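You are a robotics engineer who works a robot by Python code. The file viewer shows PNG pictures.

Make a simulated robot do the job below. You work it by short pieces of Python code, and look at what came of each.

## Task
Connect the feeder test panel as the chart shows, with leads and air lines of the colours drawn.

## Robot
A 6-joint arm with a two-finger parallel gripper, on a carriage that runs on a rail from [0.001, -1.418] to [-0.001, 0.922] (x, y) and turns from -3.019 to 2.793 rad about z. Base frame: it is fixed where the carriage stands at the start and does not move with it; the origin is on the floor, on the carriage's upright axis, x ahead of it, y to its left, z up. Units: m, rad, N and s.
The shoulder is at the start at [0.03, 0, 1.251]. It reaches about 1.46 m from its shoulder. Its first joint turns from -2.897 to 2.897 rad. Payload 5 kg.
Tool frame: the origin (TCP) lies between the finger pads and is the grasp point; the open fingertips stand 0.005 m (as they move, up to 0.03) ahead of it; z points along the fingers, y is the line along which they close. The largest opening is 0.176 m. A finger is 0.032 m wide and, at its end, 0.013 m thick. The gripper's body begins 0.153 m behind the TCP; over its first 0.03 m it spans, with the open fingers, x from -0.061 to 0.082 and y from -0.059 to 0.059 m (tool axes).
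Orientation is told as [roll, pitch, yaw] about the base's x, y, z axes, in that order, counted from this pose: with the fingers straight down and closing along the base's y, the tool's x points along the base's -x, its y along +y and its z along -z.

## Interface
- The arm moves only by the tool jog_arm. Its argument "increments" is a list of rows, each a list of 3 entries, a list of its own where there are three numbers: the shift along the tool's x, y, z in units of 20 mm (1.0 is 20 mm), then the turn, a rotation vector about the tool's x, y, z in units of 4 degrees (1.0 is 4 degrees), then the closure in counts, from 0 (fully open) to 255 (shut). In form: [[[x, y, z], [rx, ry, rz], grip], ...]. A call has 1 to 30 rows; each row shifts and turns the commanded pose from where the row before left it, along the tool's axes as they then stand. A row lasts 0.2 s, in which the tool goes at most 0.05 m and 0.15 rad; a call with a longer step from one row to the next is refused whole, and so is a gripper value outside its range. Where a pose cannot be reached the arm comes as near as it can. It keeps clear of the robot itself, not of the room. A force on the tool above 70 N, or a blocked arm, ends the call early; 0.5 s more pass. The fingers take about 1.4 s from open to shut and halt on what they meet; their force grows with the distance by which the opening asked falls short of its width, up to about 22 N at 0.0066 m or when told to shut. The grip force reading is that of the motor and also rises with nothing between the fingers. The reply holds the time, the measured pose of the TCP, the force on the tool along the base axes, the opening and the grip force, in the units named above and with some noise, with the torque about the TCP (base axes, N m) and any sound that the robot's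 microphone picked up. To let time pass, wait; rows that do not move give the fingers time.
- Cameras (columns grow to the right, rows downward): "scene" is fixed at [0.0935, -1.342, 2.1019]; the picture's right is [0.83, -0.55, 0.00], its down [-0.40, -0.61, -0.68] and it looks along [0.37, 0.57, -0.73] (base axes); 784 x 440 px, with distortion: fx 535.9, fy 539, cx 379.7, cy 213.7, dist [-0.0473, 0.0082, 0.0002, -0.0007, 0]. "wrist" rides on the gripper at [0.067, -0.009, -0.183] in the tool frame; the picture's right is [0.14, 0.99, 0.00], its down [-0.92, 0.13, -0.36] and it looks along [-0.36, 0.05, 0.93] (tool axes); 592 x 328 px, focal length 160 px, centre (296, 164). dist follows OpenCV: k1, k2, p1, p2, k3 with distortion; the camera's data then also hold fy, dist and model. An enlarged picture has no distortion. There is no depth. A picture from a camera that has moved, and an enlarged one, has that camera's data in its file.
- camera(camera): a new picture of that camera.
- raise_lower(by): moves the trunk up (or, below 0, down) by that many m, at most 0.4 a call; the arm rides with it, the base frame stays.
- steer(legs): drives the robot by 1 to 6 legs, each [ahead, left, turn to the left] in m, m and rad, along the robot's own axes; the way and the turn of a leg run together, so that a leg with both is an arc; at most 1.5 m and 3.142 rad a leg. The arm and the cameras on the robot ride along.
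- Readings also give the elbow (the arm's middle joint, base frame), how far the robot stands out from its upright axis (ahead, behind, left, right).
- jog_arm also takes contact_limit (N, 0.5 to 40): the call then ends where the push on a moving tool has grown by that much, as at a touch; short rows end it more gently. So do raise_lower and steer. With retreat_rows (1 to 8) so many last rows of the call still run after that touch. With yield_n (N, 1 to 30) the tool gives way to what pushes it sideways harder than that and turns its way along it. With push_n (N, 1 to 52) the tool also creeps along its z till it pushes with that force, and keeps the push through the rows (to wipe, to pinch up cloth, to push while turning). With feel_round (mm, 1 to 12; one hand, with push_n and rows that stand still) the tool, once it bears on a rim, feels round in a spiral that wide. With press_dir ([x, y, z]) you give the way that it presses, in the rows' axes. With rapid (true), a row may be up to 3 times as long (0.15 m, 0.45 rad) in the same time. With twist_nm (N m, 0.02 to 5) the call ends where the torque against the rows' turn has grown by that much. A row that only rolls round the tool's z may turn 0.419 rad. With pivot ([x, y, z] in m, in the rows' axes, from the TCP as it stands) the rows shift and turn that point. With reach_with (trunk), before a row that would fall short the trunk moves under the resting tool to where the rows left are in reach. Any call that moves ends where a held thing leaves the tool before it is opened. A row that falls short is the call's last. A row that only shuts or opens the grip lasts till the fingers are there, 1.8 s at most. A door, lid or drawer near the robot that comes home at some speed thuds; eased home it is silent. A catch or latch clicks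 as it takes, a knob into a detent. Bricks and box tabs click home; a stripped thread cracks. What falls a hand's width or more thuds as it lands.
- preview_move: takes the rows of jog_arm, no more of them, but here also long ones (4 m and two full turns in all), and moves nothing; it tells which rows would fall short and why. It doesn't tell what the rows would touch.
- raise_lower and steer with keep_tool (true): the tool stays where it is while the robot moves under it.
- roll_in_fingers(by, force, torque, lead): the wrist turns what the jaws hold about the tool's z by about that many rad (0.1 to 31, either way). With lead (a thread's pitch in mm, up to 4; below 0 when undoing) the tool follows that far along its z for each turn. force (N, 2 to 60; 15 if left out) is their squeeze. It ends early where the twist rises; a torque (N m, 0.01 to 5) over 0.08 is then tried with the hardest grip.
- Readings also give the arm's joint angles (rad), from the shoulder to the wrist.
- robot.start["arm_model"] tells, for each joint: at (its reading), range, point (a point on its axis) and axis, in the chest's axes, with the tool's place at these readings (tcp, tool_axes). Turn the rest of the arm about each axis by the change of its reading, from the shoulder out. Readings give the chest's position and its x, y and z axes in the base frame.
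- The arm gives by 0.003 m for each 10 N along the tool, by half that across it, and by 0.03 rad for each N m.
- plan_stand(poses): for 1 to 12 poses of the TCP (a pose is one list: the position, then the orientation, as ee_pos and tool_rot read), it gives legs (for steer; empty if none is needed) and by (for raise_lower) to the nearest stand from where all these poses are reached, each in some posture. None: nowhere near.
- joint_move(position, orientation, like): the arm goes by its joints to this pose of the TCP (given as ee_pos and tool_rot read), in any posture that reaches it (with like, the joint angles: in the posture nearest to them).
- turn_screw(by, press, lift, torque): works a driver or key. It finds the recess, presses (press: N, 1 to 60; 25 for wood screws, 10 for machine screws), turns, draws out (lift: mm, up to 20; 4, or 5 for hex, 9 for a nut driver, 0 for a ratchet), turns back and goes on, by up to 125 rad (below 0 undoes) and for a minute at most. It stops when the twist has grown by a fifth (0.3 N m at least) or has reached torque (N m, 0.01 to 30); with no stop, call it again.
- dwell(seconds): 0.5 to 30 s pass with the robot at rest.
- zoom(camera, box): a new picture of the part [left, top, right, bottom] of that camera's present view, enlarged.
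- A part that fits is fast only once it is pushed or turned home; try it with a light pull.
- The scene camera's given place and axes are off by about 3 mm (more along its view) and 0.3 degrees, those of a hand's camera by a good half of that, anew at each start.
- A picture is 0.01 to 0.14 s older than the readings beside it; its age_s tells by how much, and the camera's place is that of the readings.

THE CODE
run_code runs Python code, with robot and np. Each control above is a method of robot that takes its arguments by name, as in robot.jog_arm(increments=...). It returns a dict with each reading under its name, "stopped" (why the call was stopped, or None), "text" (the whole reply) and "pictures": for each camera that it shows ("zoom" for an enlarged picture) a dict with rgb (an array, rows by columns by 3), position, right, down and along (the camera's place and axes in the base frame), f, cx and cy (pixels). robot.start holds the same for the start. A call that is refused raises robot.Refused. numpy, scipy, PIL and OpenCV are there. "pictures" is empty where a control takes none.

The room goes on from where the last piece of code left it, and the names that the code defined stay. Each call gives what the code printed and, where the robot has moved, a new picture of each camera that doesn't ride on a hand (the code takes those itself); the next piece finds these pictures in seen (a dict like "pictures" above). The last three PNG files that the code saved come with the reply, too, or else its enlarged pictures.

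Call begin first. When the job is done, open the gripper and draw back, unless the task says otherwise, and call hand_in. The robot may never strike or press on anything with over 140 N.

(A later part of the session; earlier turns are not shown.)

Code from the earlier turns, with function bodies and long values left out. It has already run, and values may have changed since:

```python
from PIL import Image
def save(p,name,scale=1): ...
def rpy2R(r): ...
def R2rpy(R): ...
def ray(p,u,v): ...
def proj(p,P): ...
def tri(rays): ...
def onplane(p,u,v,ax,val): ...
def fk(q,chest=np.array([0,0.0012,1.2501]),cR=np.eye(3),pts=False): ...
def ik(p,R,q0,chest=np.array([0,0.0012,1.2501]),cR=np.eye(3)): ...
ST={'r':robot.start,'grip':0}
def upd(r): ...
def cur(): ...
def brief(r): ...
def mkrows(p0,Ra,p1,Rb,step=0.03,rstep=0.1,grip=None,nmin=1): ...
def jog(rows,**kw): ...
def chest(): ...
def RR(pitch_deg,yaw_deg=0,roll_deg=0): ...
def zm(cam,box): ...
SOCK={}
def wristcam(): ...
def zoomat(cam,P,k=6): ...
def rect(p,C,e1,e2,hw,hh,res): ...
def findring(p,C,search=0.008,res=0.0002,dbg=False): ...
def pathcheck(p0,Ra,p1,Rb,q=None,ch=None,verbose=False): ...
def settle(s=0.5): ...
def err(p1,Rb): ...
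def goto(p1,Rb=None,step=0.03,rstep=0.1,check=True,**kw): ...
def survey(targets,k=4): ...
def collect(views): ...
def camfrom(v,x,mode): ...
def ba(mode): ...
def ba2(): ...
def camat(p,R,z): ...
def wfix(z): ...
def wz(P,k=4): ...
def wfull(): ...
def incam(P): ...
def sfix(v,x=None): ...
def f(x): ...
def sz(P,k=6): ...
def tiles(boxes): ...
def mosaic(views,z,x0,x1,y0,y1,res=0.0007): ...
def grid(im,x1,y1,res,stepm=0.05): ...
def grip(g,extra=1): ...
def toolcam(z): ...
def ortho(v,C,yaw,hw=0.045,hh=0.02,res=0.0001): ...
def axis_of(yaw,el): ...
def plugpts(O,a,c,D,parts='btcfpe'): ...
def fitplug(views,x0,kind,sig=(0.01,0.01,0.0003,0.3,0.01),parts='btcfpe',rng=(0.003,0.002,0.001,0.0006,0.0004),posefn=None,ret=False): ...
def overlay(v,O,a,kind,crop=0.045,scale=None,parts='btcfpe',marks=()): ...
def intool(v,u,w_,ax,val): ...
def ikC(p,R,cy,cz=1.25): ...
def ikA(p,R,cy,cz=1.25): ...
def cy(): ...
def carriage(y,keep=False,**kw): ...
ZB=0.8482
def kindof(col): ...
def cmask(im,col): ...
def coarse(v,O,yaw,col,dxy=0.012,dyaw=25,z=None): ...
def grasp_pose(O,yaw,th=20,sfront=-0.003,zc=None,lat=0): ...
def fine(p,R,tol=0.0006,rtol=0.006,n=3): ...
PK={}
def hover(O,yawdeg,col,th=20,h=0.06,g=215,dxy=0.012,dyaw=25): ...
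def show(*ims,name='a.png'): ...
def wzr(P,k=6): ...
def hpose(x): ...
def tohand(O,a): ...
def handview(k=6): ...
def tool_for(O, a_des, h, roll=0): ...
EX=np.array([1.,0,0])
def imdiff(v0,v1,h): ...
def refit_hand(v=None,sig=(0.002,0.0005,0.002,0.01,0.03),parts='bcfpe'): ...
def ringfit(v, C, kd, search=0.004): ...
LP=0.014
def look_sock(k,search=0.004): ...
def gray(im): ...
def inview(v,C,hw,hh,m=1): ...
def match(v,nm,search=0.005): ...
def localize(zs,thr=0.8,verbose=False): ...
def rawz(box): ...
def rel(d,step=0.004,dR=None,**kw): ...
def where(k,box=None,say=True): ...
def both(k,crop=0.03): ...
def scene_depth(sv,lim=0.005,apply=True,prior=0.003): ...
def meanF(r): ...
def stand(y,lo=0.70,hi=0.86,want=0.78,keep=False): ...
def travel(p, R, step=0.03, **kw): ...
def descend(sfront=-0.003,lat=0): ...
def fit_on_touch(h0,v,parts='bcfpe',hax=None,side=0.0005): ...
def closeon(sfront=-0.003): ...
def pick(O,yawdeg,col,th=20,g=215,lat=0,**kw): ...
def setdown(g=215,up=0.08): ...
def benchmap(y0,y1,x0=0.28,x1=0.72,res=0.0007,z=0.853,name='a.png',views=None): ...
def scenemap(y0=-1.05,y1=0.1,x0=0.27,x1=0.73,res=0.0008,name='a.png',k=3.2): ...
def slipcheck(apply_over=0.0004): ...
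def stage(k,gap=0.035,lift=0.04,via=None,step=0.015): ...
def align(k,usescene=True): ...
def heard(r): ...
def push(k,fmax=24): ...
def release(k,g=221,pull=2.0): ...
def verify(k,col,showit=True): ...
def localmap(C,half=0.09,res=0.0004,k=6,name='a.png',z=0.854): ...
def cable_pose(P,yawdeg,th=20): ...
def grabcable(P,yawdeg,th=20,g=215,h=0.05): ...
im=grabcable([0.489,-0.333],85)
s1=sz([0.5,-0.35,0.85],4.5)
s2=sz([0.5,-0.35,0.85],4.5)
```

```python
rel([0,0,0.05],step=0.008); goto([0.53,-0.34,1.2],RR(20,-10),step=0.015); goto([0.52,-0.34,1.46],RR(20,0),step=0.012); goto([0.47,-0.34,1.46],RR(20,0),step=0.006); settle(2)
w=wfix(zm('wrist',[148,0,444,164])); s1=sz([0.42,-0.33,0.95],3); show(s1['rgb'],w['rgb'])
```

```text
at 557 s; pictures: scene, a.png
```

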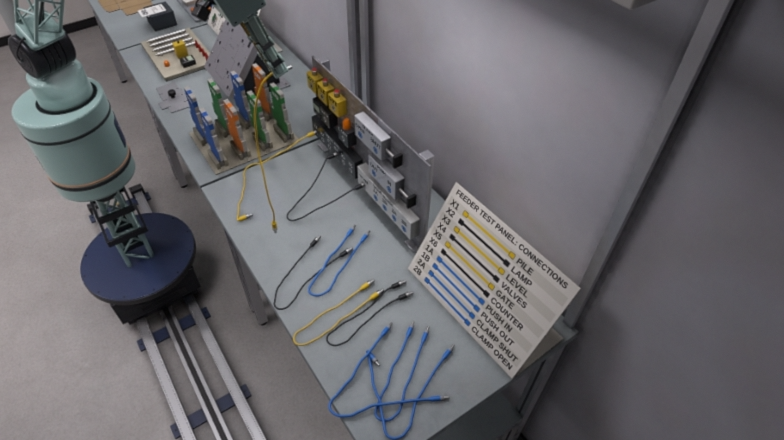

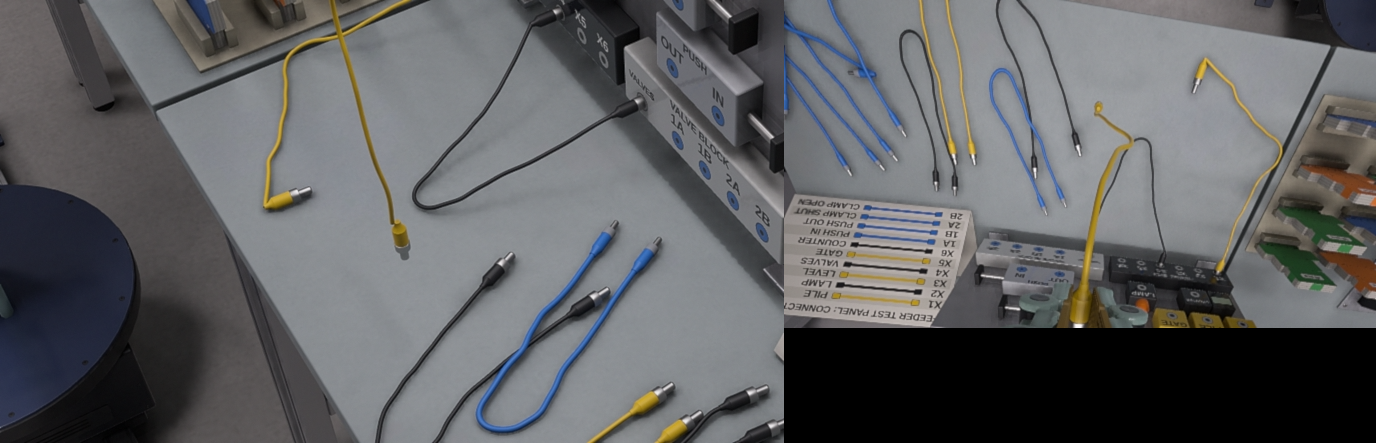

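```python
def lay(tipB,spot,k,topple=(-1,0),radius=0.44):
    # touch the hanging plug down at spot, then bring the held plug over toward socket k
    p,R=cur(); t=np.array([topple[0],topple[1],0.]); t/=np.linalg.norm(t)
    d=np.array([spot[0]-tipB[0],spot[1]-tipB[1],ZB+0.012-tipB[2]])
    goto(p+d-t*0.005,R,step=0.005); settle(1.5)
    rel([0,0,-0.012]+t*0.012,step=0.004); rel([0,0,-0.045]+t*0.045,step=0.004); settle()
    tp,tR=tool_for(SOCK[k]-EX*(LP+0.06),EX,PK['h']); p,R=cur()
    mid=0.5*(p+tp)+np.array([0,0,0.05]); mid[0]=min(mid[0],0.56)
    off=cy()-tp[1]
    if off<0.68: carriage(min(tp[1]+0.70,p[1]+0.95),keep=True)
    goto(mid,tR,step=0.01); goto(tp+[-0.02,0,0.03],tR,step=0.01)
tipB,e=tri([ray(s1,404,258),ray(w,1099-784,105)]); print(tipB,e)
lay(tipB,[0.385,-0.355],'X3',topple=(-0.6,0.8))
s1=sz([0.48,-0.25,0.9],3); stage('X3',lift=0); save(s1,'b.png')
```

```text
[ 0.4182 -0.3344  0.8951] [0.003487633396171121, 0.003487633396170908]
X3 tip-sock mm [-33.35  -0.25   2.02] axis [-5.  1.] n=7 rms=0.04 d=[ 1.04 -0.83  0.43]
slip: along 0.07 lat -0.13 ang [-0.1  0.4] tip [ 0.02 -0.19  0.26] {'rms': 0.11668778185265634, 'n': 43, 'N': 45}
X3 tip-sock mm [-12.39   0.41   0.16] axis [ 5. -2.] n=5 rms=0.05 d=[-0.31 -0.73  0.58]
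X3 tip-sock mm [-5.02 -0.3  -0.21] axis [ 5. -1.] n=7 rms=0.06 d=[-0.37 -1.17  0.58]
depth fix mm -0.6 per edge [np.float64(-1.3), np.float64(0.4), np.float64(-1.9)] score [4.8 5.9 4.4]
at 594 s; pictures: scene, a.png, b.png
```

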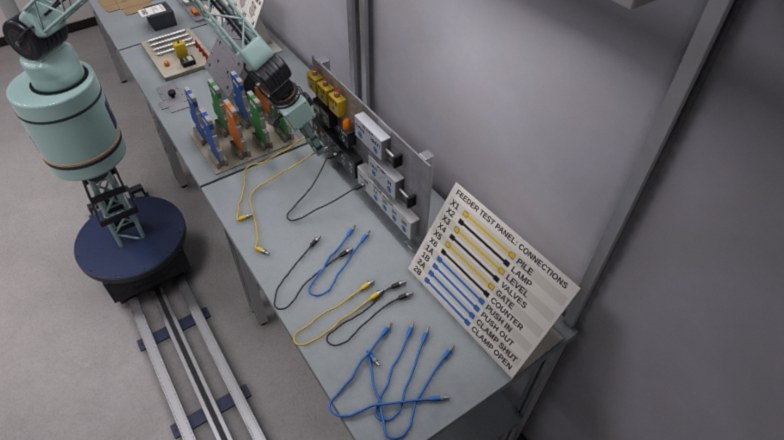

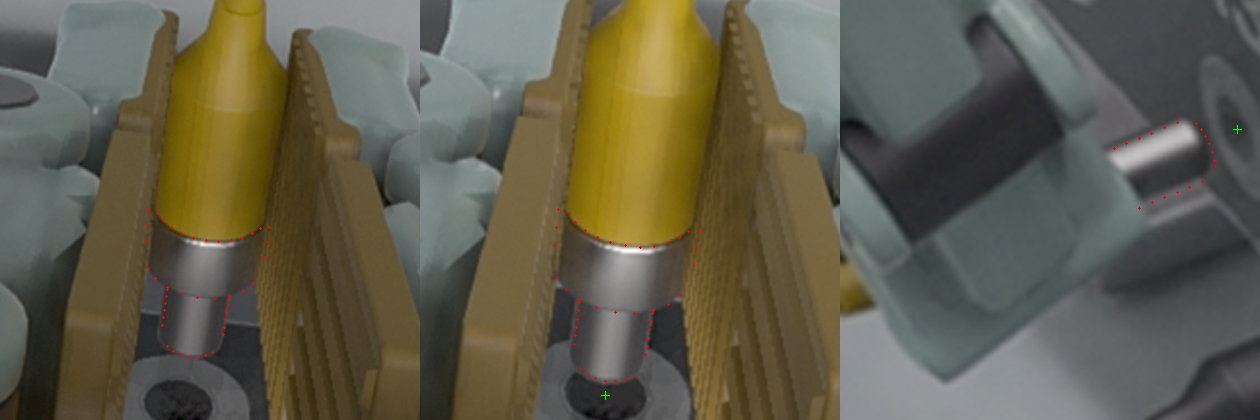

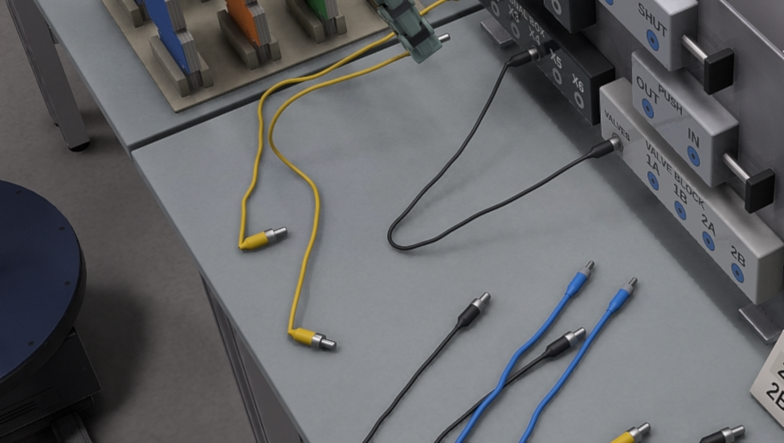

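```python
ok=push('X3'); print(ok)
if ok:
    print(release('X3')); Image.open('a.png').save('b.png')
    goto([0.55,-0.10,1.22],RR(20)); scenemap(y0=-0.8,y1=0.1,res=0.0007)
```

```text
X3 tip-sock mm [-2.21  0.29 -0.22] axis [ 5. -1.] n=6 rms=0.05 d=[ 0.55 -0.96  0.27]
X3 tip-sock mm [ 2.52  0.43 -0.87] axis [ 3. -9.] n=6 rms=0.04 d=[0.39 0.59 0.54]
first push True [-0.94, -0.87, -1.34] []
NOT IN THE HOLE
False
at 598 s; pictures: scene, a.png
```

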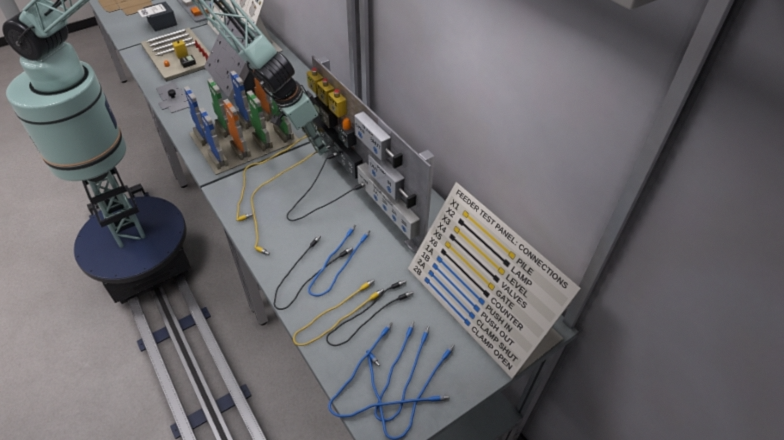

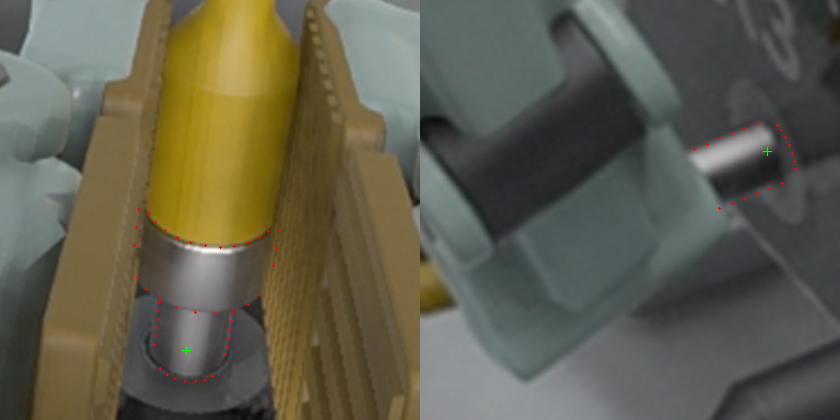

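```python
def seat(k,fmax=24):
    snd=[];log=[]
    for i in range(12):
        r=rel([0.003,0,0],step=0.001); snd+=heard(r); r2=settle(); snd+=heard(r2); F=meanF(r2); log.append(F.round(1).tolist())
        if (snd and F[0]<-12) or F[0]<-fmax: break
        lat=np.array([0,F[1],F[2]])
        if np.linalg.norm(lat)>3.5: rel(np.clip(lat*0.00012,-0.0007,0.0007))
    e,ax,info=where(k); print('forces',log,snd); PK['e']=e; PK['F']=F
    return bool(snd) and e[0]>0.012
rel([0,-0.0004,-0.0004]); r=rel([0.004,0,0],step=0.001,contact_limit=9); r2=settle(); print(bool(r['stopped']),r2['mean force']); e,ax,info=where('X3')
if e[0]>0.004:
    ok=seat('X3'); print(ok)
    if ok:
        print(release('X3')); Image.open('a.png').save('b.png')
        goto([0.55,-0.10,1.22],RR(20)); scenemap(y0=-0.8,y1=0.1,res=0.0007)
```

```text
False [-2.85, 0.2, -1.24]
X3 tip-sock mm [ 6.4   0.25 -1.09] axis [ 5. -3.] n=6 rms=0.04 d=[-0.49 -0.82  0.78]
X3 tip-sock mm [15.9   0.23 -1.1 ] axis [  6. -20.] n=7 rms=0.04 d=[-0.22 -1.16  0.06]
forces [[-5.2, 0.1, -2.7], [-8.9, -0.6, -2.9], [-9.0, -1.2, -3.6], [-11.4, 2.0, -1.1], [-18.4, 1.7, -1.3], [-25.0, 2.6, -3.1]] []
False
at 609 s; pictures: scene, 766_zoom.png, 780_zoom.png
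```

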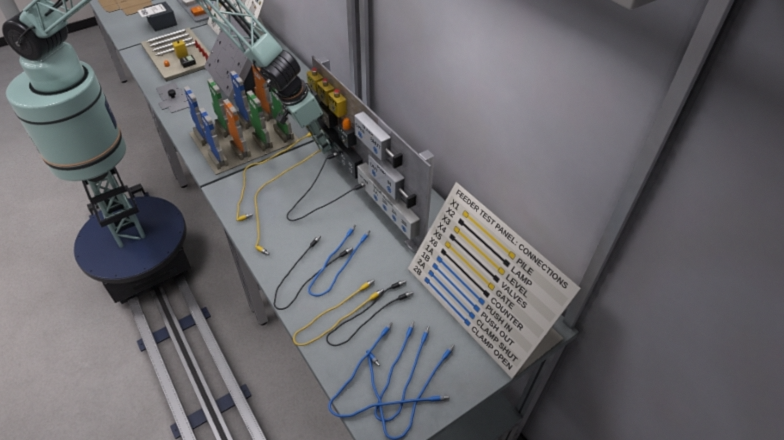

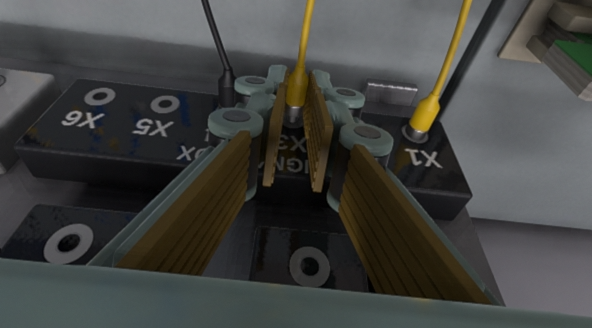

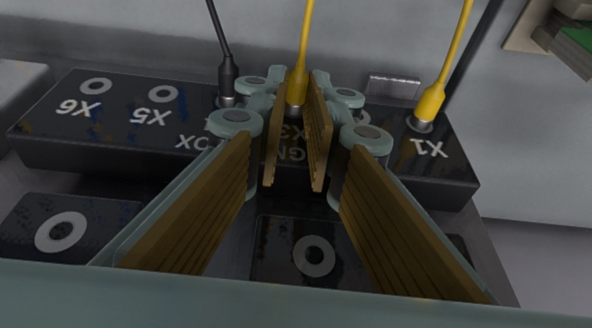

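```python
SND=[]
def upd(r):
    if 'ee_pos' in r: ST['r']=r
    for l in r['text'].split('\n'):
        if l.startswith('heard'): SND.append((r['clock'],l)); print('   >>',r['clock'],l)
    return r
def seat(k,fmax=24):
    n0=len(SND);log=[]
    for i in range(12):
        r=rel([0.003,0,0],step=0.001); r2=settle(); F=meanF(r2); log.append(F.round(1).tolist())
        if (len(SND)>n0 and F[0]<-12) or F[0]<-fmax: break
        lat=np.array([0,F[1],F[2]])
        if np.linalg.norm(lat)>4: rel(np.clip(lat*0.00012,-0.0007,0.0007))
    e,ax,info=where(k); print('forces',log); PK['e']=e; PK['F']=F
    return len(SND)>n0 and e[0]>0.012
def push(k,fmax=24):
    e=PK['e']
    rel([-e[0]-0.002,-e[1],-e[2]-0.0002],step=0.002); settle(); e,ax,info=where(k)
    if np.hypot(e[1],e[2]+0.0002)>0.00045: rel([0,-e[1]*0.8,-(e[2]+0.0002)*0.8]); settle(); e,ax,info=where(k)
    for tr in range(3):
        r=rel([-e[0]+0.007,0,0],step=0.001,contact_limit=8); r2=settle(); e,ax,info=where(k); F=meanF(r2); print('push',bool(r['stopped']),F)
        if e[0]>0.004: return seat(k,fmax)
        if e[0]<0.0012 or np.linalg.norm(F[1:])<0.7: break
        rel(np.r_[0,F[1:]/np.linalg.norm(F[1:])*0.0006])
    print('NOT IN THE HOLE'); PK['e']=e; show(*both(k)); return False
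print(release('X3',pull=4)); Image.open('a.png').save('b.png')
goto([0.55,-0.10,1.22],RR(20)); scenemap(y0=-0.8,y1=0.1,res=0.0007);
```

```text
X3 tip-sock mm [15.81  0.24 -0.89] axis [5. 6.] n=7 rms=0.05 d=[ 0.7  -0.81 -0.46]
pull test [-0.2, 3.6, 7.9]
X3 seat mm [-0.4 -0.1 -0. ] [ 0.3 -0. ] {'rms': 0.014457628592509479, 'n': 35, 'N': 35} 12
True
at 620 s; pictures: scene, b.png, a.png
```

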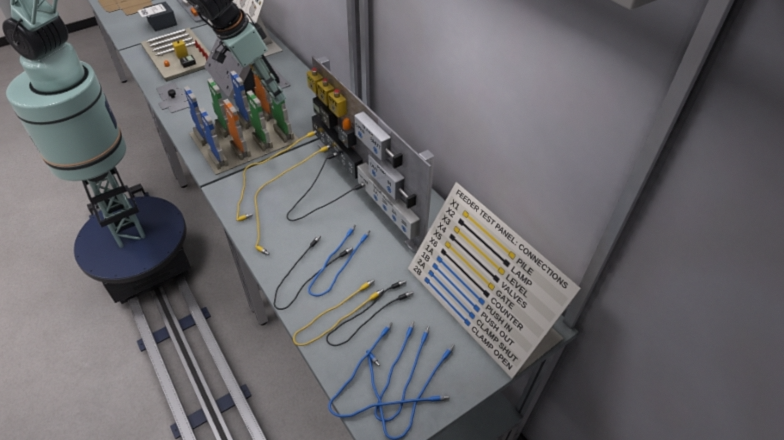

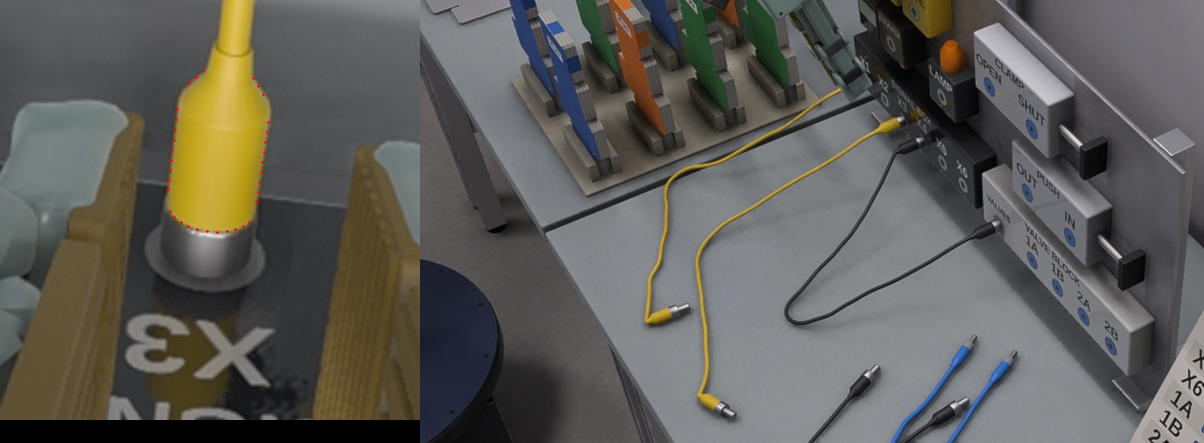

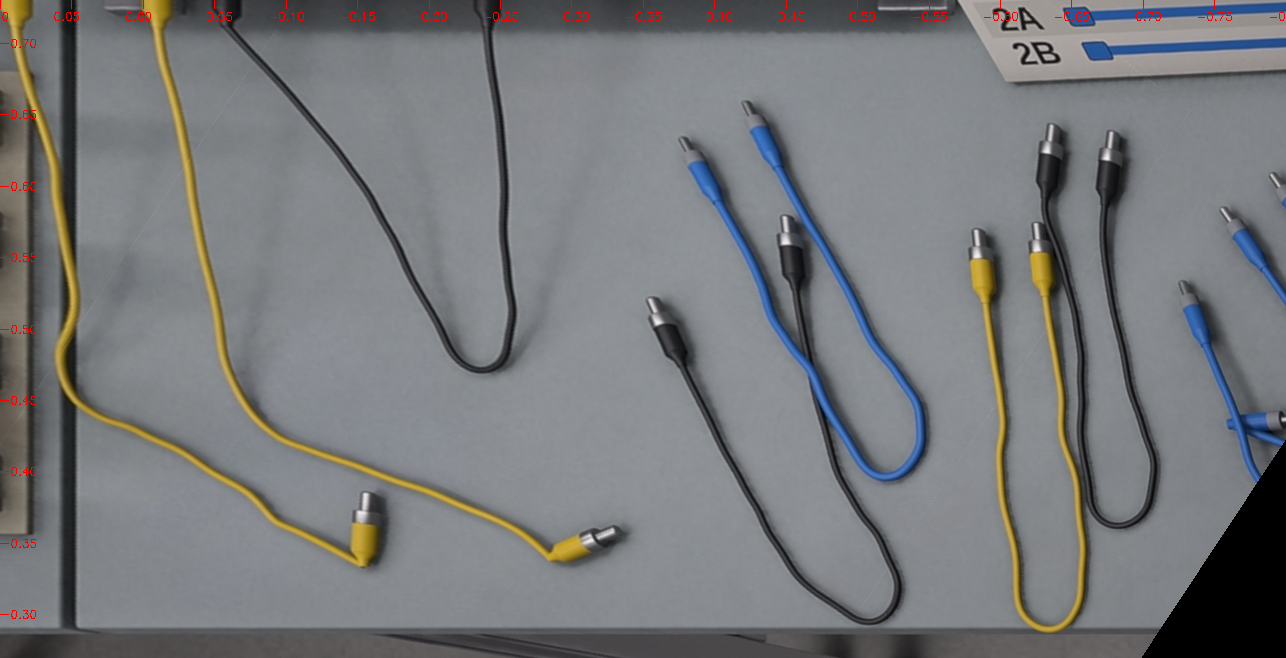

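```python
travel([0.47,-0.38,1.10],RR(20,20))
if pick([0.508,-0.361],24,'k'):
    Image.open('a.png').save('b.png')
    rel([0,0,0.05],step=0.008); goto([0.38,-0.42,1.12],RR(20,10),step=0.012); goto([0.30,-0.48,1.28],RR(20,0),step=0.008); s0=sz([0.45,-0.45,0.9],3.5)
    goto([0.36,-0.47,1.46],RR(20,0),step=0.008); goto([0.45,-0.48,1.46],RR(20,0),step=0.006); settle(2)
    w=wfix(zm('wrist',[148,0,444,164])); s1=sz([0.42,-0.48,0.95],3); show(s1['rgb'],w['rgb']); save(s0,'c.png')
```

```text
plug [ 0.508  -0.3643  0.855 ] yaw 24.0 el -0.3 score 0.82 {'rms': 0.09673767137451095, 'n': 68, 'N': 69}
refit [ 0.5071 -0.3641  0.8545] [24.1 -0.1] {'rms': 0.14829232418758156, 'n': 67, 'N': 69}
down True [1.3 1.1 1.3] [0.21, 0.05, 0.24]
open: front corner -1.7 lateral -1.0 side 0.3 {'rms': 0.09168444904697494, 'n': 62, 'N': 63}
closed 0.0139 21.7 [-0.22, -0.01, 0.02]
in hand [-0.019   0.0007  0.0353] [-0.2 20.2] front corner -5.0 {'rms': 0.06264674632384924, 'n': 45, 'N': 45}
at 662 s; pictures: scene, b.png, a.png, c.png
```

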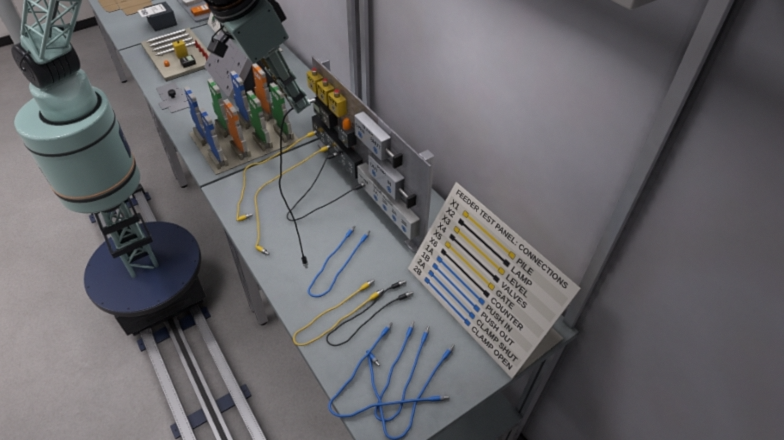

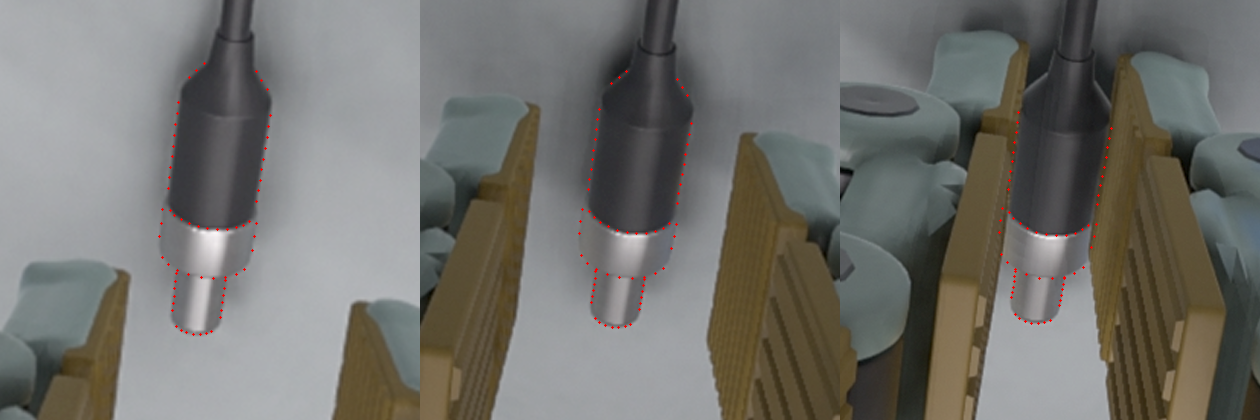

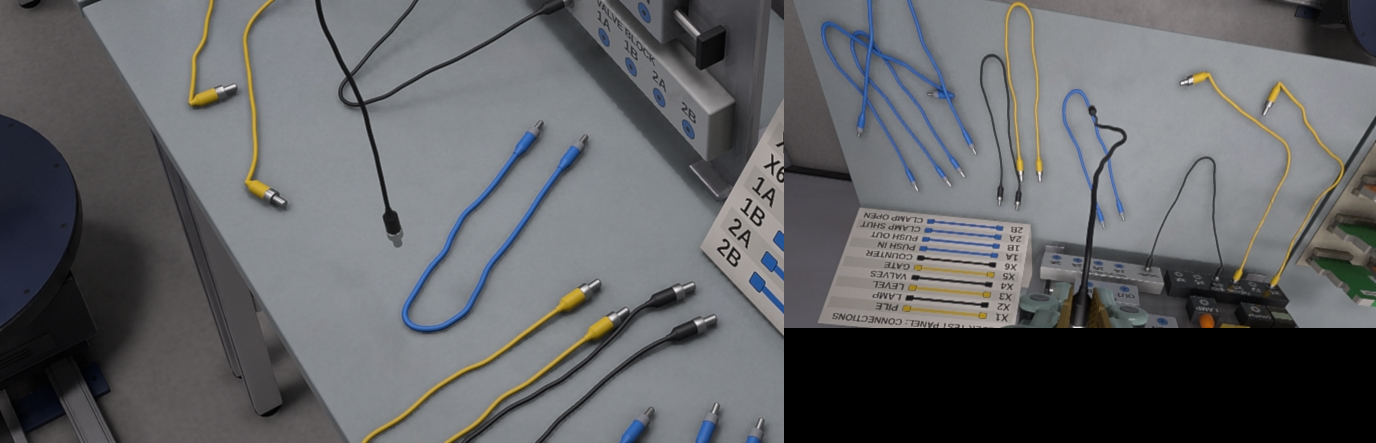

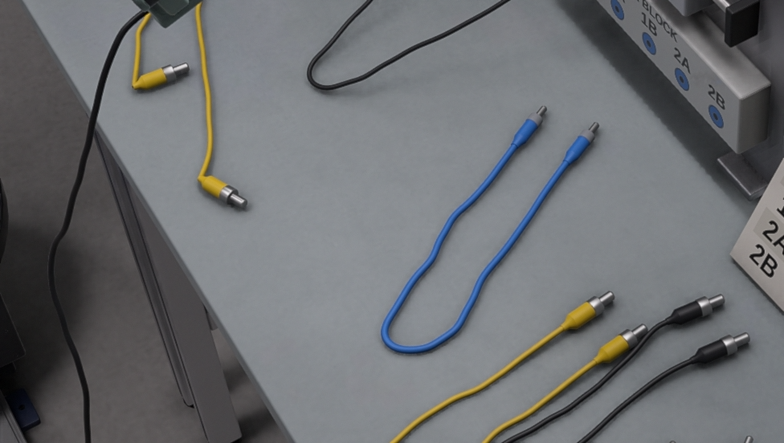

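```python
tipB,e=tri([ray(s1,397,245),ray(w,1092-784,108)]); print(tipB,e)
lay(tipB,[0.35,-0.535],'X6',topple=(-0.2,1))
s1=sz([0.48,-0.38,0.9],3); stage('X6',lift=0); save(s1,'b.png')
```

```text
[ 0.4088 -0.4906  0.9251] [0.0003466164791965066, 0.00034661647919649797]
X6 tip-sock mm [-34.07   1.14   1.74] axis [2. 1.] n=10 rms=0.02 d=[-0.32 -1.01  0.3 ]
slip: along 0.0 lat -0.05 ang [0.1 0.6] tip [ 0.13 -0.01  0.35] {'rms': 0.12159647854903716, 'n': 41, 'N': 45}
X6 tip-sock mm [-11.65   0.6    0.57] axis [2. 1.] n=9 rms=0.02 d=[-0.3  -0.65 -0.07]
X6 tip-sock mm [-4.9  -0.07 -0.8 ] axis [2. 1.] n=10 rms=0.02 d=[0.26 0.37 0.16]
depth fix mm 0.5 per edge [np.float64(-0.4), np.float64(1.6), np.float64(-2.0)] score [3.1 6.  3.7]
at 693 s; pictures: scene, a.png, b.png
```

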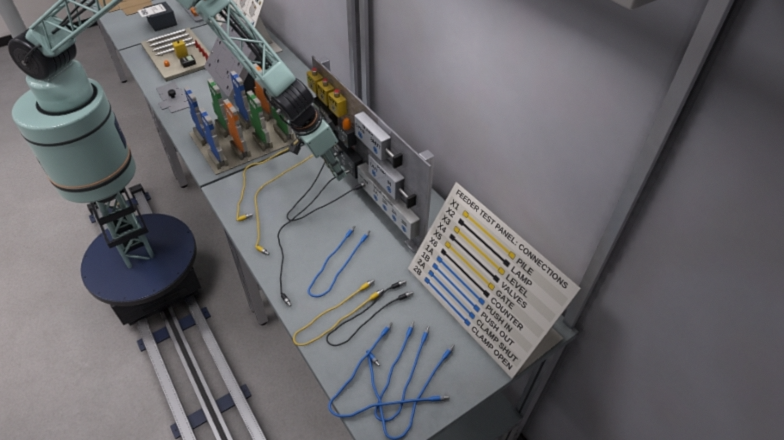

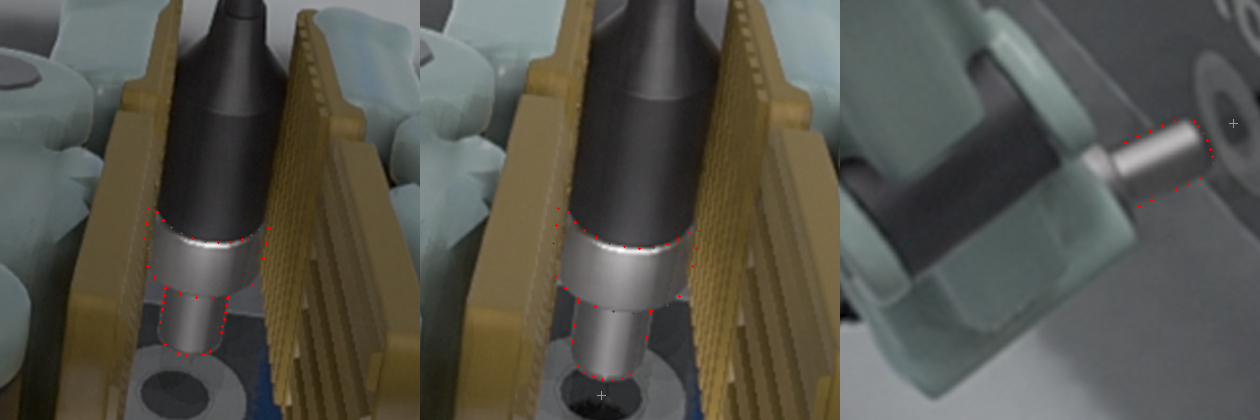

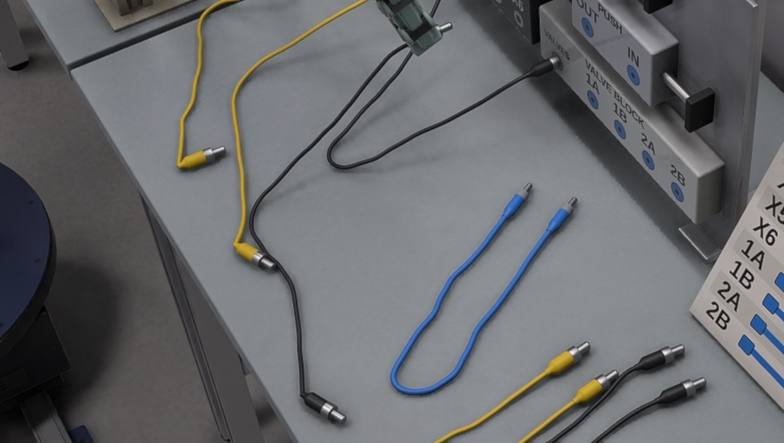

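```python
def finish(k,y0=-0.8,y1=0.1,pull=2.0):
    ok=push(k); print('pushed',ok)
    if ok:
        print('released',release(k,pull=pull)); Image.open('a.png').save('b.png')
        p,R=cur(); goto([0.56,p[1],max(1.25,p[2]+0.03)],RR(20)); scenemap(y0=y0,y1=y1,res=0.0007)
    return ok
finish('X6')
```

```text
X6 tip-sock mm [-2.49 -1.05  0.39] axis [2. 1.] n=11 rms=0.03 d=[ 0.56 -0.71 -0.56]
X6 tip-sock mm [-2.7   0.33 -0.67] axis [2. 1.] n=10 rms=0.03 d=[ 0.85 -0.64  0.68]
X6 tip-sock mm [ 6.56  0.07 -0.38] axis [ 0. -2.] n=9 rms=0.02 d=[ 0.3   0.23 -0.59]
push False [-2.91 -2.08 -0.28]
   >> 702.2 heard: snap
X6 tip-sock mm [14.41  0.19 -0.39] axis [ -0. -17.] n=9 rms=0.04 d=[0.74 0.11 0.25]
forces [[-5.9, -1.9, -0.3], [-9.2, -2.2, -1.8], [-8.8, -1.2, -1.0], [-10.3, -1.9, -0.8], [-18.3, -0.4, -1.2]]
pushed True
X6 tip-sock mm [14.39  0.37  0.07] axis [-1.  1.] n=9 rms=0.03 d=[0.74 0.12 0.23]
pull test [-3.0, 2.0, 6.2]
X6 seat mm [ 0.1  0.1 -0.1] [-0.3 -0.2] {'rms': 0.17091935945373365, 'n': 35, 'N': 35} 20
released True
at 717 s; pictures: scene, b.png, a.png
```

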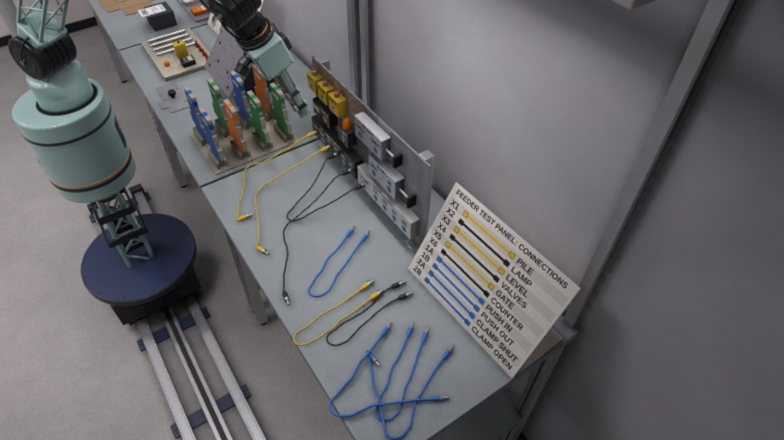

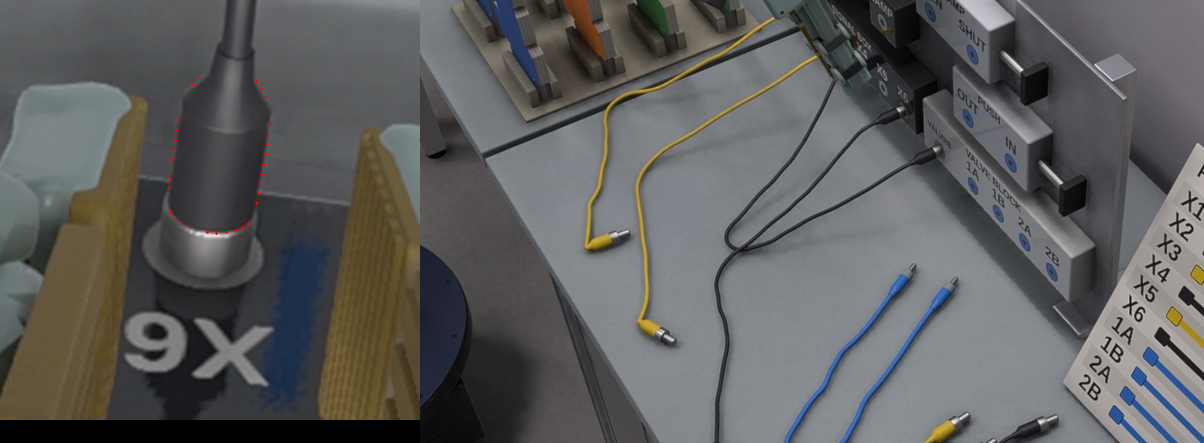

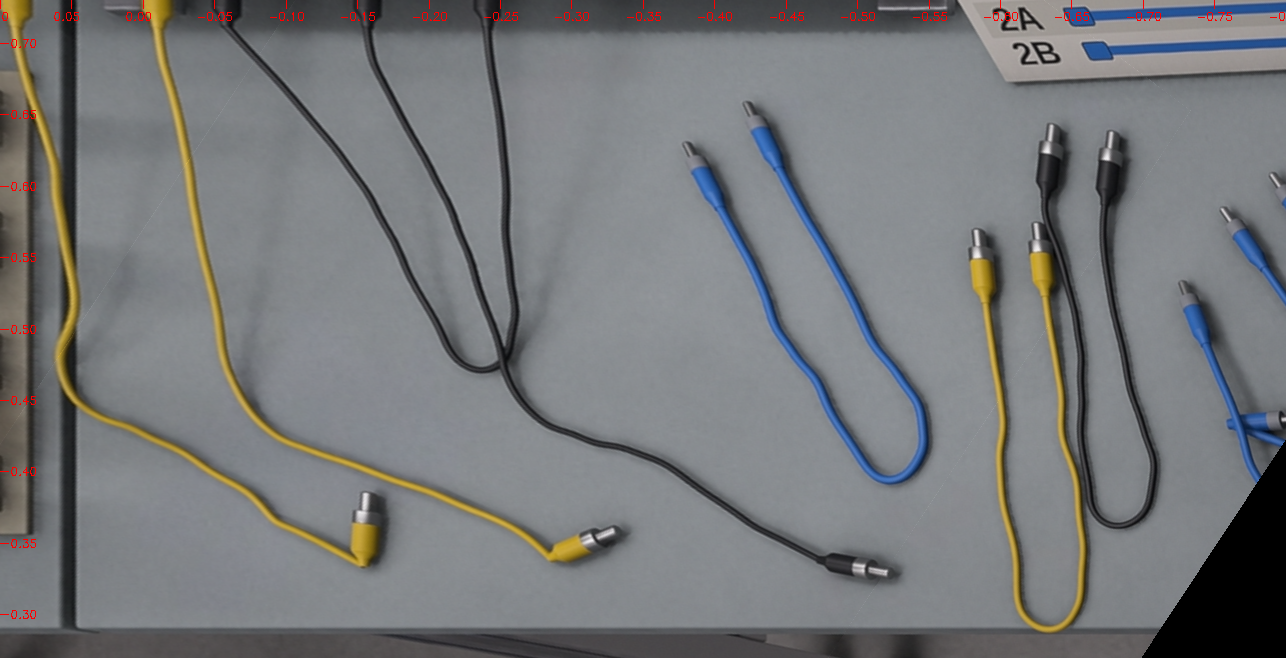

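```python
def hang(x,y,via=None):
    rel([0,0,0.05],step=0.008)
    for pt in via or []: goto(pt,RR(20,0),step=0.012)
    goto([x,y,1.46],RR(20,0),step=0.01); settle(2.5)
    w=wfix(zm('wrist',[148,0,444,164])); s1=sz([x-0.04,y,0.95],3); show(s1['rgb'],w['rgb']); return s1,w
travel([0.50,-0.59,1.10],RR(20,5))
if pick([0.555,-0.587],6,'y'):
    Image.open('a.png').save('b.png')
    s1,w=hang(0.53,-0.57,via=[[0.52,-0.57,1.2],[0.52,-0.56,1.38]])
```

```text
plug [ 0.5544 -0.5886  0.855 ] yaw 6.4 el 0.1 score 0.98 {'rms': 0.09902225875947722, 'n': 64, 'N': 69}
refit [ 0.5558 -0.5886  0.8552] [6.6 0. ] {'rms': 0.07489288329244055, 'n': 63, 'N': 69}
down True [2.6 0.1 1.1] [0.13, 0.07, 0.09]
open: front corner -0.2 lateral 0.2 side -0.2 {'rms': 0.032665731427953086, 'n': 62, 'N': 69}
closed 0.0139 21.9 [-0.16, -0.46, -0.05]
in hand [-0.0175  0.0007  0.035 ] [ 0.1 19.8] front corner -3.4 {'rms': 0.0732430157243019, 'n': 42, 'N': 45}
at 751 s; pictures: scene, b.png, a.png
```

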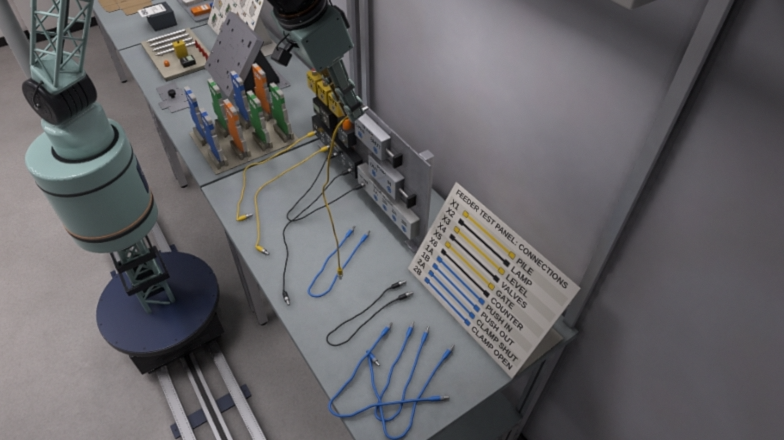

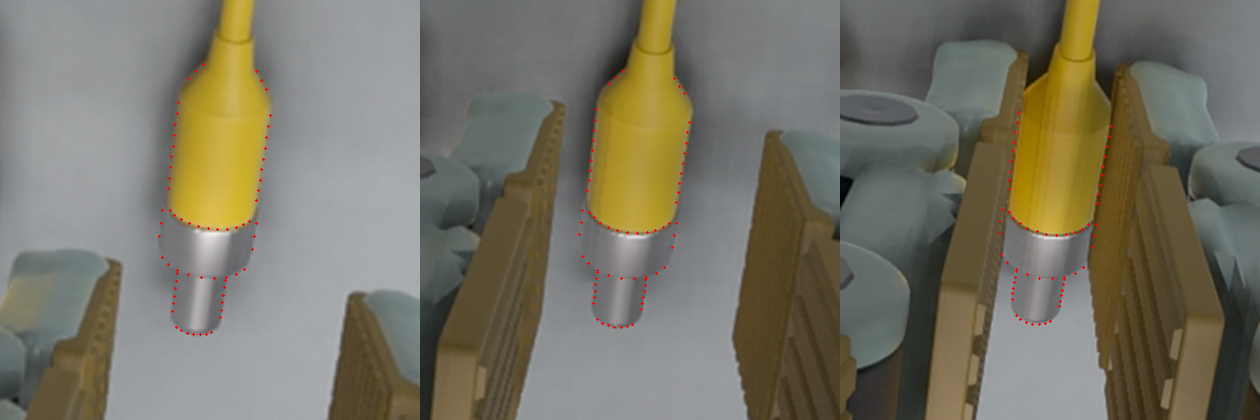

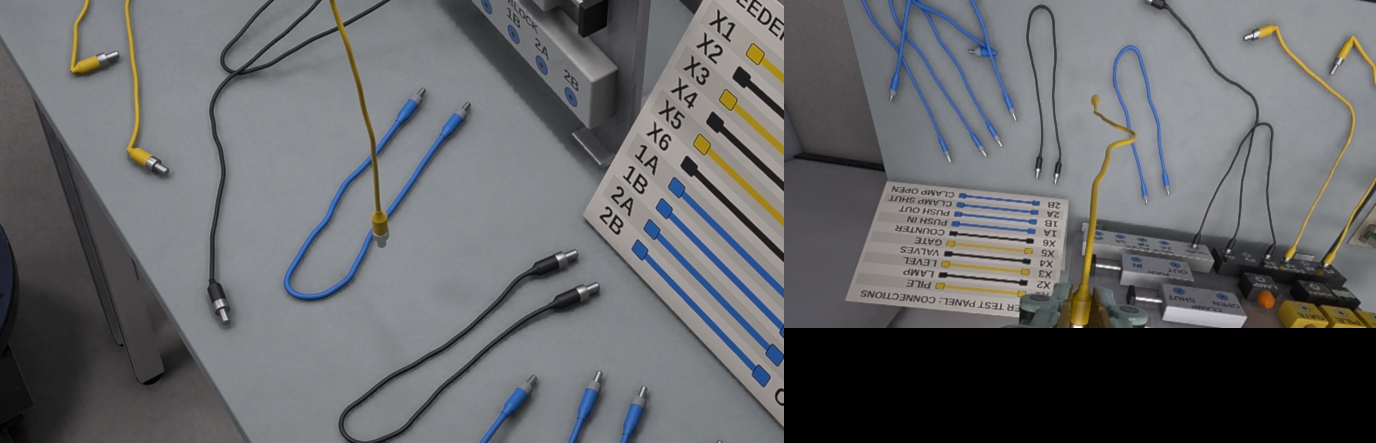

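```python
tipB,e=tri([ray(s1,383,245),ray(w,1096-784,99)]); print(tipB,e)
lay(tipB,[0.51,-0.615],'X5',topple=(-0.2,1))
s1=sz([0.5,-0.42,0.9],3); stage('X5',lift=0); save(s1,'b.png')
```

```text
[ 0.4696 -0.5738  0.9243] [0.0007319870254806548, 0.0007319870254807394]
X5 tip-sock mm [-32.9   -1.55  -0.09] axis [-2.  1.] n=7 rms=0.04 d=[ 0.7  -0.72  0.49]
slip: along 0.64 lat -0.06 ang [ 0.2 -0.7] tip [-0.75  0.05 -0.2 ] {'rms': 0.11311978020786007, 'n': 43, 'N': 45}
X5 tip-sock mm [-12.35   1.62  -1.16] axis [-1.  1.] n=6 rms=0.03 d=[ 0.16 -0.07 -0.69]
X5 tip-sock mm [-4.82 -0.61  0.07] axis [-2.  1.] n=8 rms=0.03 d=[-0.32  0.02  0.24]
depth fix mm -2.1 per edge [np.float64(-3.8), np.float64(-2.0), np.float64(-0.2)] score [2.1 7.9 3.6]
at 790 s; pictures: scene, a.png, b.png
```

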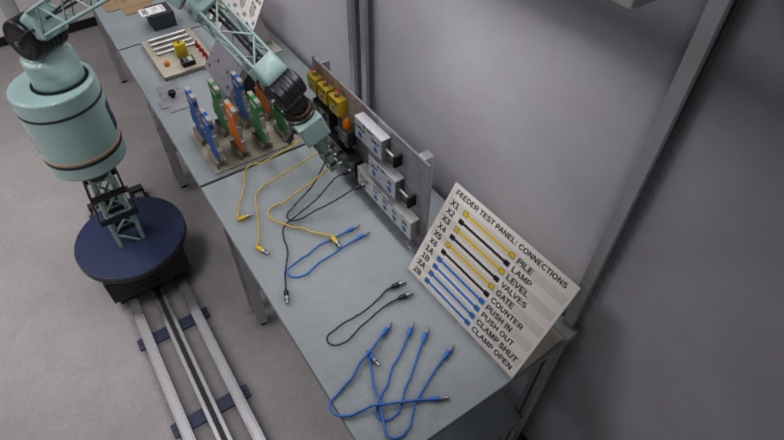

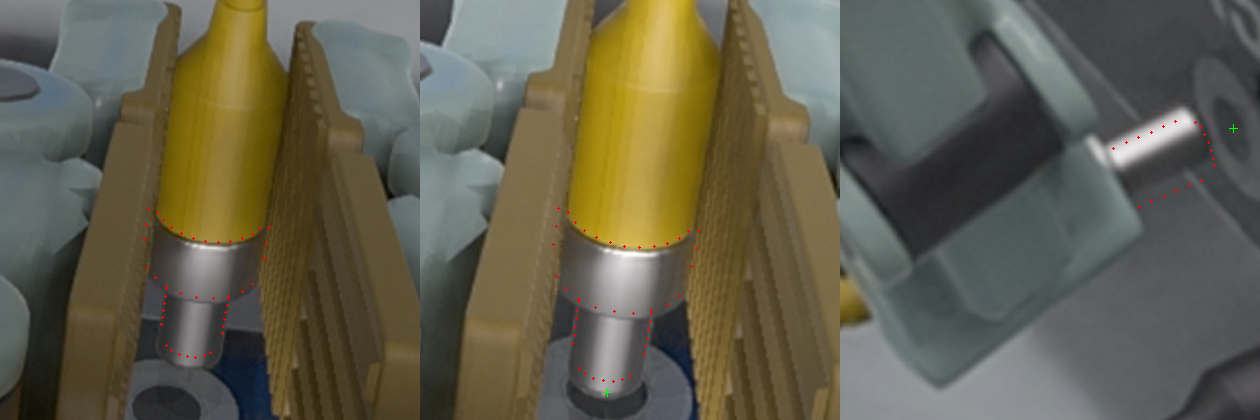

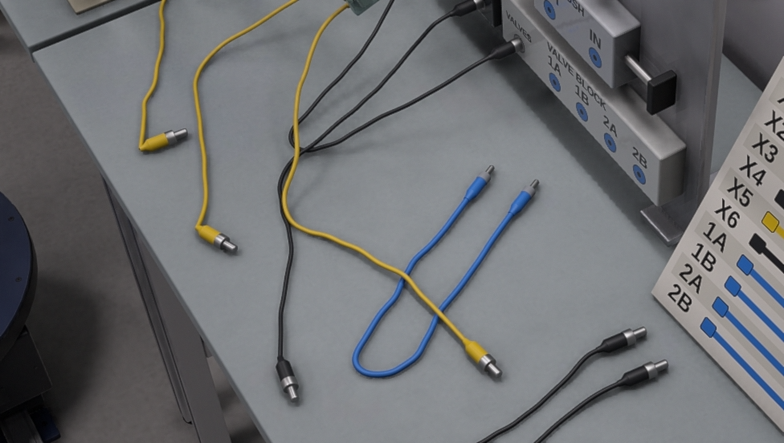

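```python
def stage(k,gap=0.035,lift=0.04,via=None,step=0.015):
    tp,tR=tool_for(SOCK[k]-EX*(LP+gap),EX,PK['h'])
    if lift: rel([0,0,lift],step=0.008)
    for pt in (via or []): goto(pt[0],pt[1],step=step)
    p,R=cur()
    if not(0.64<=cy()-tp[1]<=0.90): carriage(np.clip(tp[1]+0.76,p[1]+0.62,p[1]+0.93),keep=True)
    goto(tp-EX*0.02+[0,0,0.005],tR,step=step); goto(tp,tR,step=0.008); settle()
    if np.linalg.norm(err(tp,tR)[1])>0.005: rel([0,0,0],dR=tR@cur()[1].T); settle()
    return align(k)
def slipcheck(apply_over=0.0008):
    v=handview(); h0=PK['h']; o,b=hpose(h0); c=o-b*0.02
    def pf(y):
        _,b2=hpose(np.r_[0,0,0,h0[3]+y[2],h0[4]+y[3]]); return c+b*y[0]+np.array([0,1,0])*y[1]+b2*0.02,b2
    y,q=fitplug([v],np.zeros(4),PK['kd'],sig=(0.001,0.0005,0.01,0.05),posefn=pf,parts='cfpe',rng=(0.003,0.002,0.0015,0.001,0.0006,0.0004))
    O,a=pf(y); dt=(O+a*LP)-(o+b*LP)
    print('slip: along',round(y[0]*1000,2),'lat',round(y[1]*1000,2),'ang',np.degrees(y[2:]).round(1),'tip',(dt*1000).round(2),q)
    if np.linalg.norm(dt)>apply_over and q['rms']<0.2: PK['h']=np.r_[O,h0[3]+y[2],h0[4]+y[3]]
    return overlay(v,*hpose(PK['h']),PK['kd'],crop=0.035,parts='cfpe')
rel([-0.015,0,0]); settle(); im=slipcheck(); show(overlay(PK['hv'],*hpose(PK['h']),'e',crop=0.035,parts='cfpe'),im); print(PK['h'])
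```

```text
slip: along 0.51 lat -0.45 ang [-1.8 -2.2] tip [-0.89 -1.49 -1.1 ] {'rms': 0.22114824077243267, 'n': 41, 'N': 45}
[-0.0175  0.0007  0.035   0.0015  0.3451]
at 791 s; pictures: scene, a.png
```

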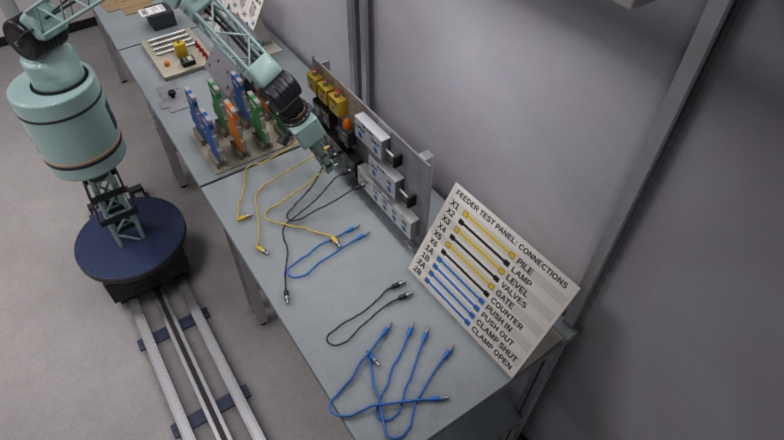

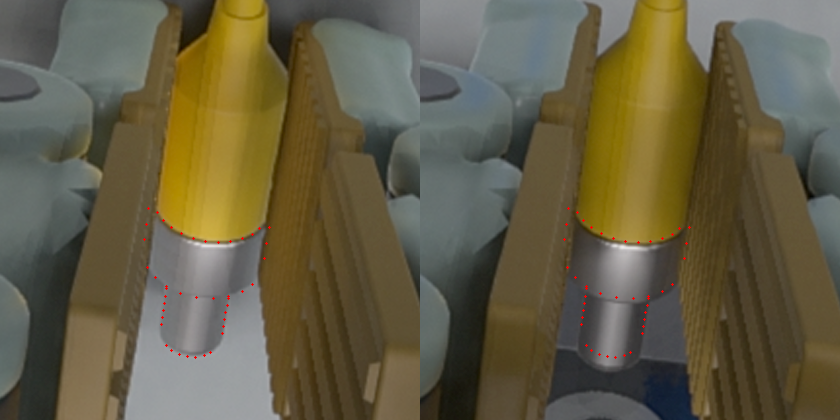

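```python
def slipfit(inits=(0,-3,3,-6,6,-10,10),apply=True):
    v=handview(); h0=PK['h']; o,b=hpose(h0); c=o-b*0.018; res=[]
    def pf(y):
        _,b2=hpose(np.r_[0,0,0,h0[3]+y[2],h0[4]+y[3]]); return c+b*y[0]+np.array([0,1,0])*y[1]+b2*0.018,b2
    for d in inits:
        y,q,tg=fitplug([v],np.array([0,0,0,np.radians(d)]),PK['kd'],sig=(0.0015,0.0002,0.004,0.05),posefn=pf,parts='tcfpe',rng=(0.0015,0.001,0.0006,0.0004),ret=True)
        res.append((tg[0][2].sum(),y,q)); print(d,(y[:2]*1000).round(2),np.degrees(y[2:]).round(1),q,round(res[-1][0],1))
    _,y,q=max(res,key=lambda t:t[0]-20*t[2]['rms']); O,a=pf(y)
    if apply: PK['h']=np.r_[O,h0[3]+y[2],h0[4]+y[3]]
    return overlay(v,O,a,PK['kd'],crop=0.035,parts='tcfpe')
im=slipfit((0,-3,-6)); print(PK['h']); Image.fromarray(im).save('b.png')
slipcheck.__defaults__=(0.003,)
stage('X5',lift=0)
slipcheck.__defaults__=(0.0008,)
```

```text
0 [0.61 0.  ] [ 0.  -0.5] {'rms': 0.12208076277374023, 'n': 44, 'N': 45} 25.5
-3 [ 0.52 -0.05] [ 0. -3.] {'rms': 0.0619600919404697, 'n': 50, 'N': 51} 29.6
-6 [ 0.51 -0.05] [ 0.  -3.3] {'rms': 0.06492656349795263, 'n': 51, 'N': 51} 29.7
[-0.0182  0.0007  0.0343  0.002   0.293 ]
X5 tip-sock mm [-33.93   0.57  -1.22] axis [-2. -1.] n=7 rms=0.06 d=[ 0.13 -0.95  0.76]
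slip: along -0.02 lat -0.02 ang [0.1 0.4] tip [0.09 0.01 0.23] {'rms': 0.06819425390220658, 'n': 44, 'N': 45}
X5 tip-sock mm [-11.57  -0.08   0.12] axis [-2. -1.] n=7 rms=0.02 d=[-0.71  0.31  0.  ]
X5 tip-sock mm [-5.03 -0.6  -0.41] axis [-1. -3.] n=7 rms=0.03 d=[-0.12 -0.44  0.25]
depth fix mm -0.5 per edge [np.float64(-1.7), np.float64(0.2), np.float64(-2.0)] score [2.7 7.  4.4]
at 798 s; pictures: scene, b.png, a.png
```

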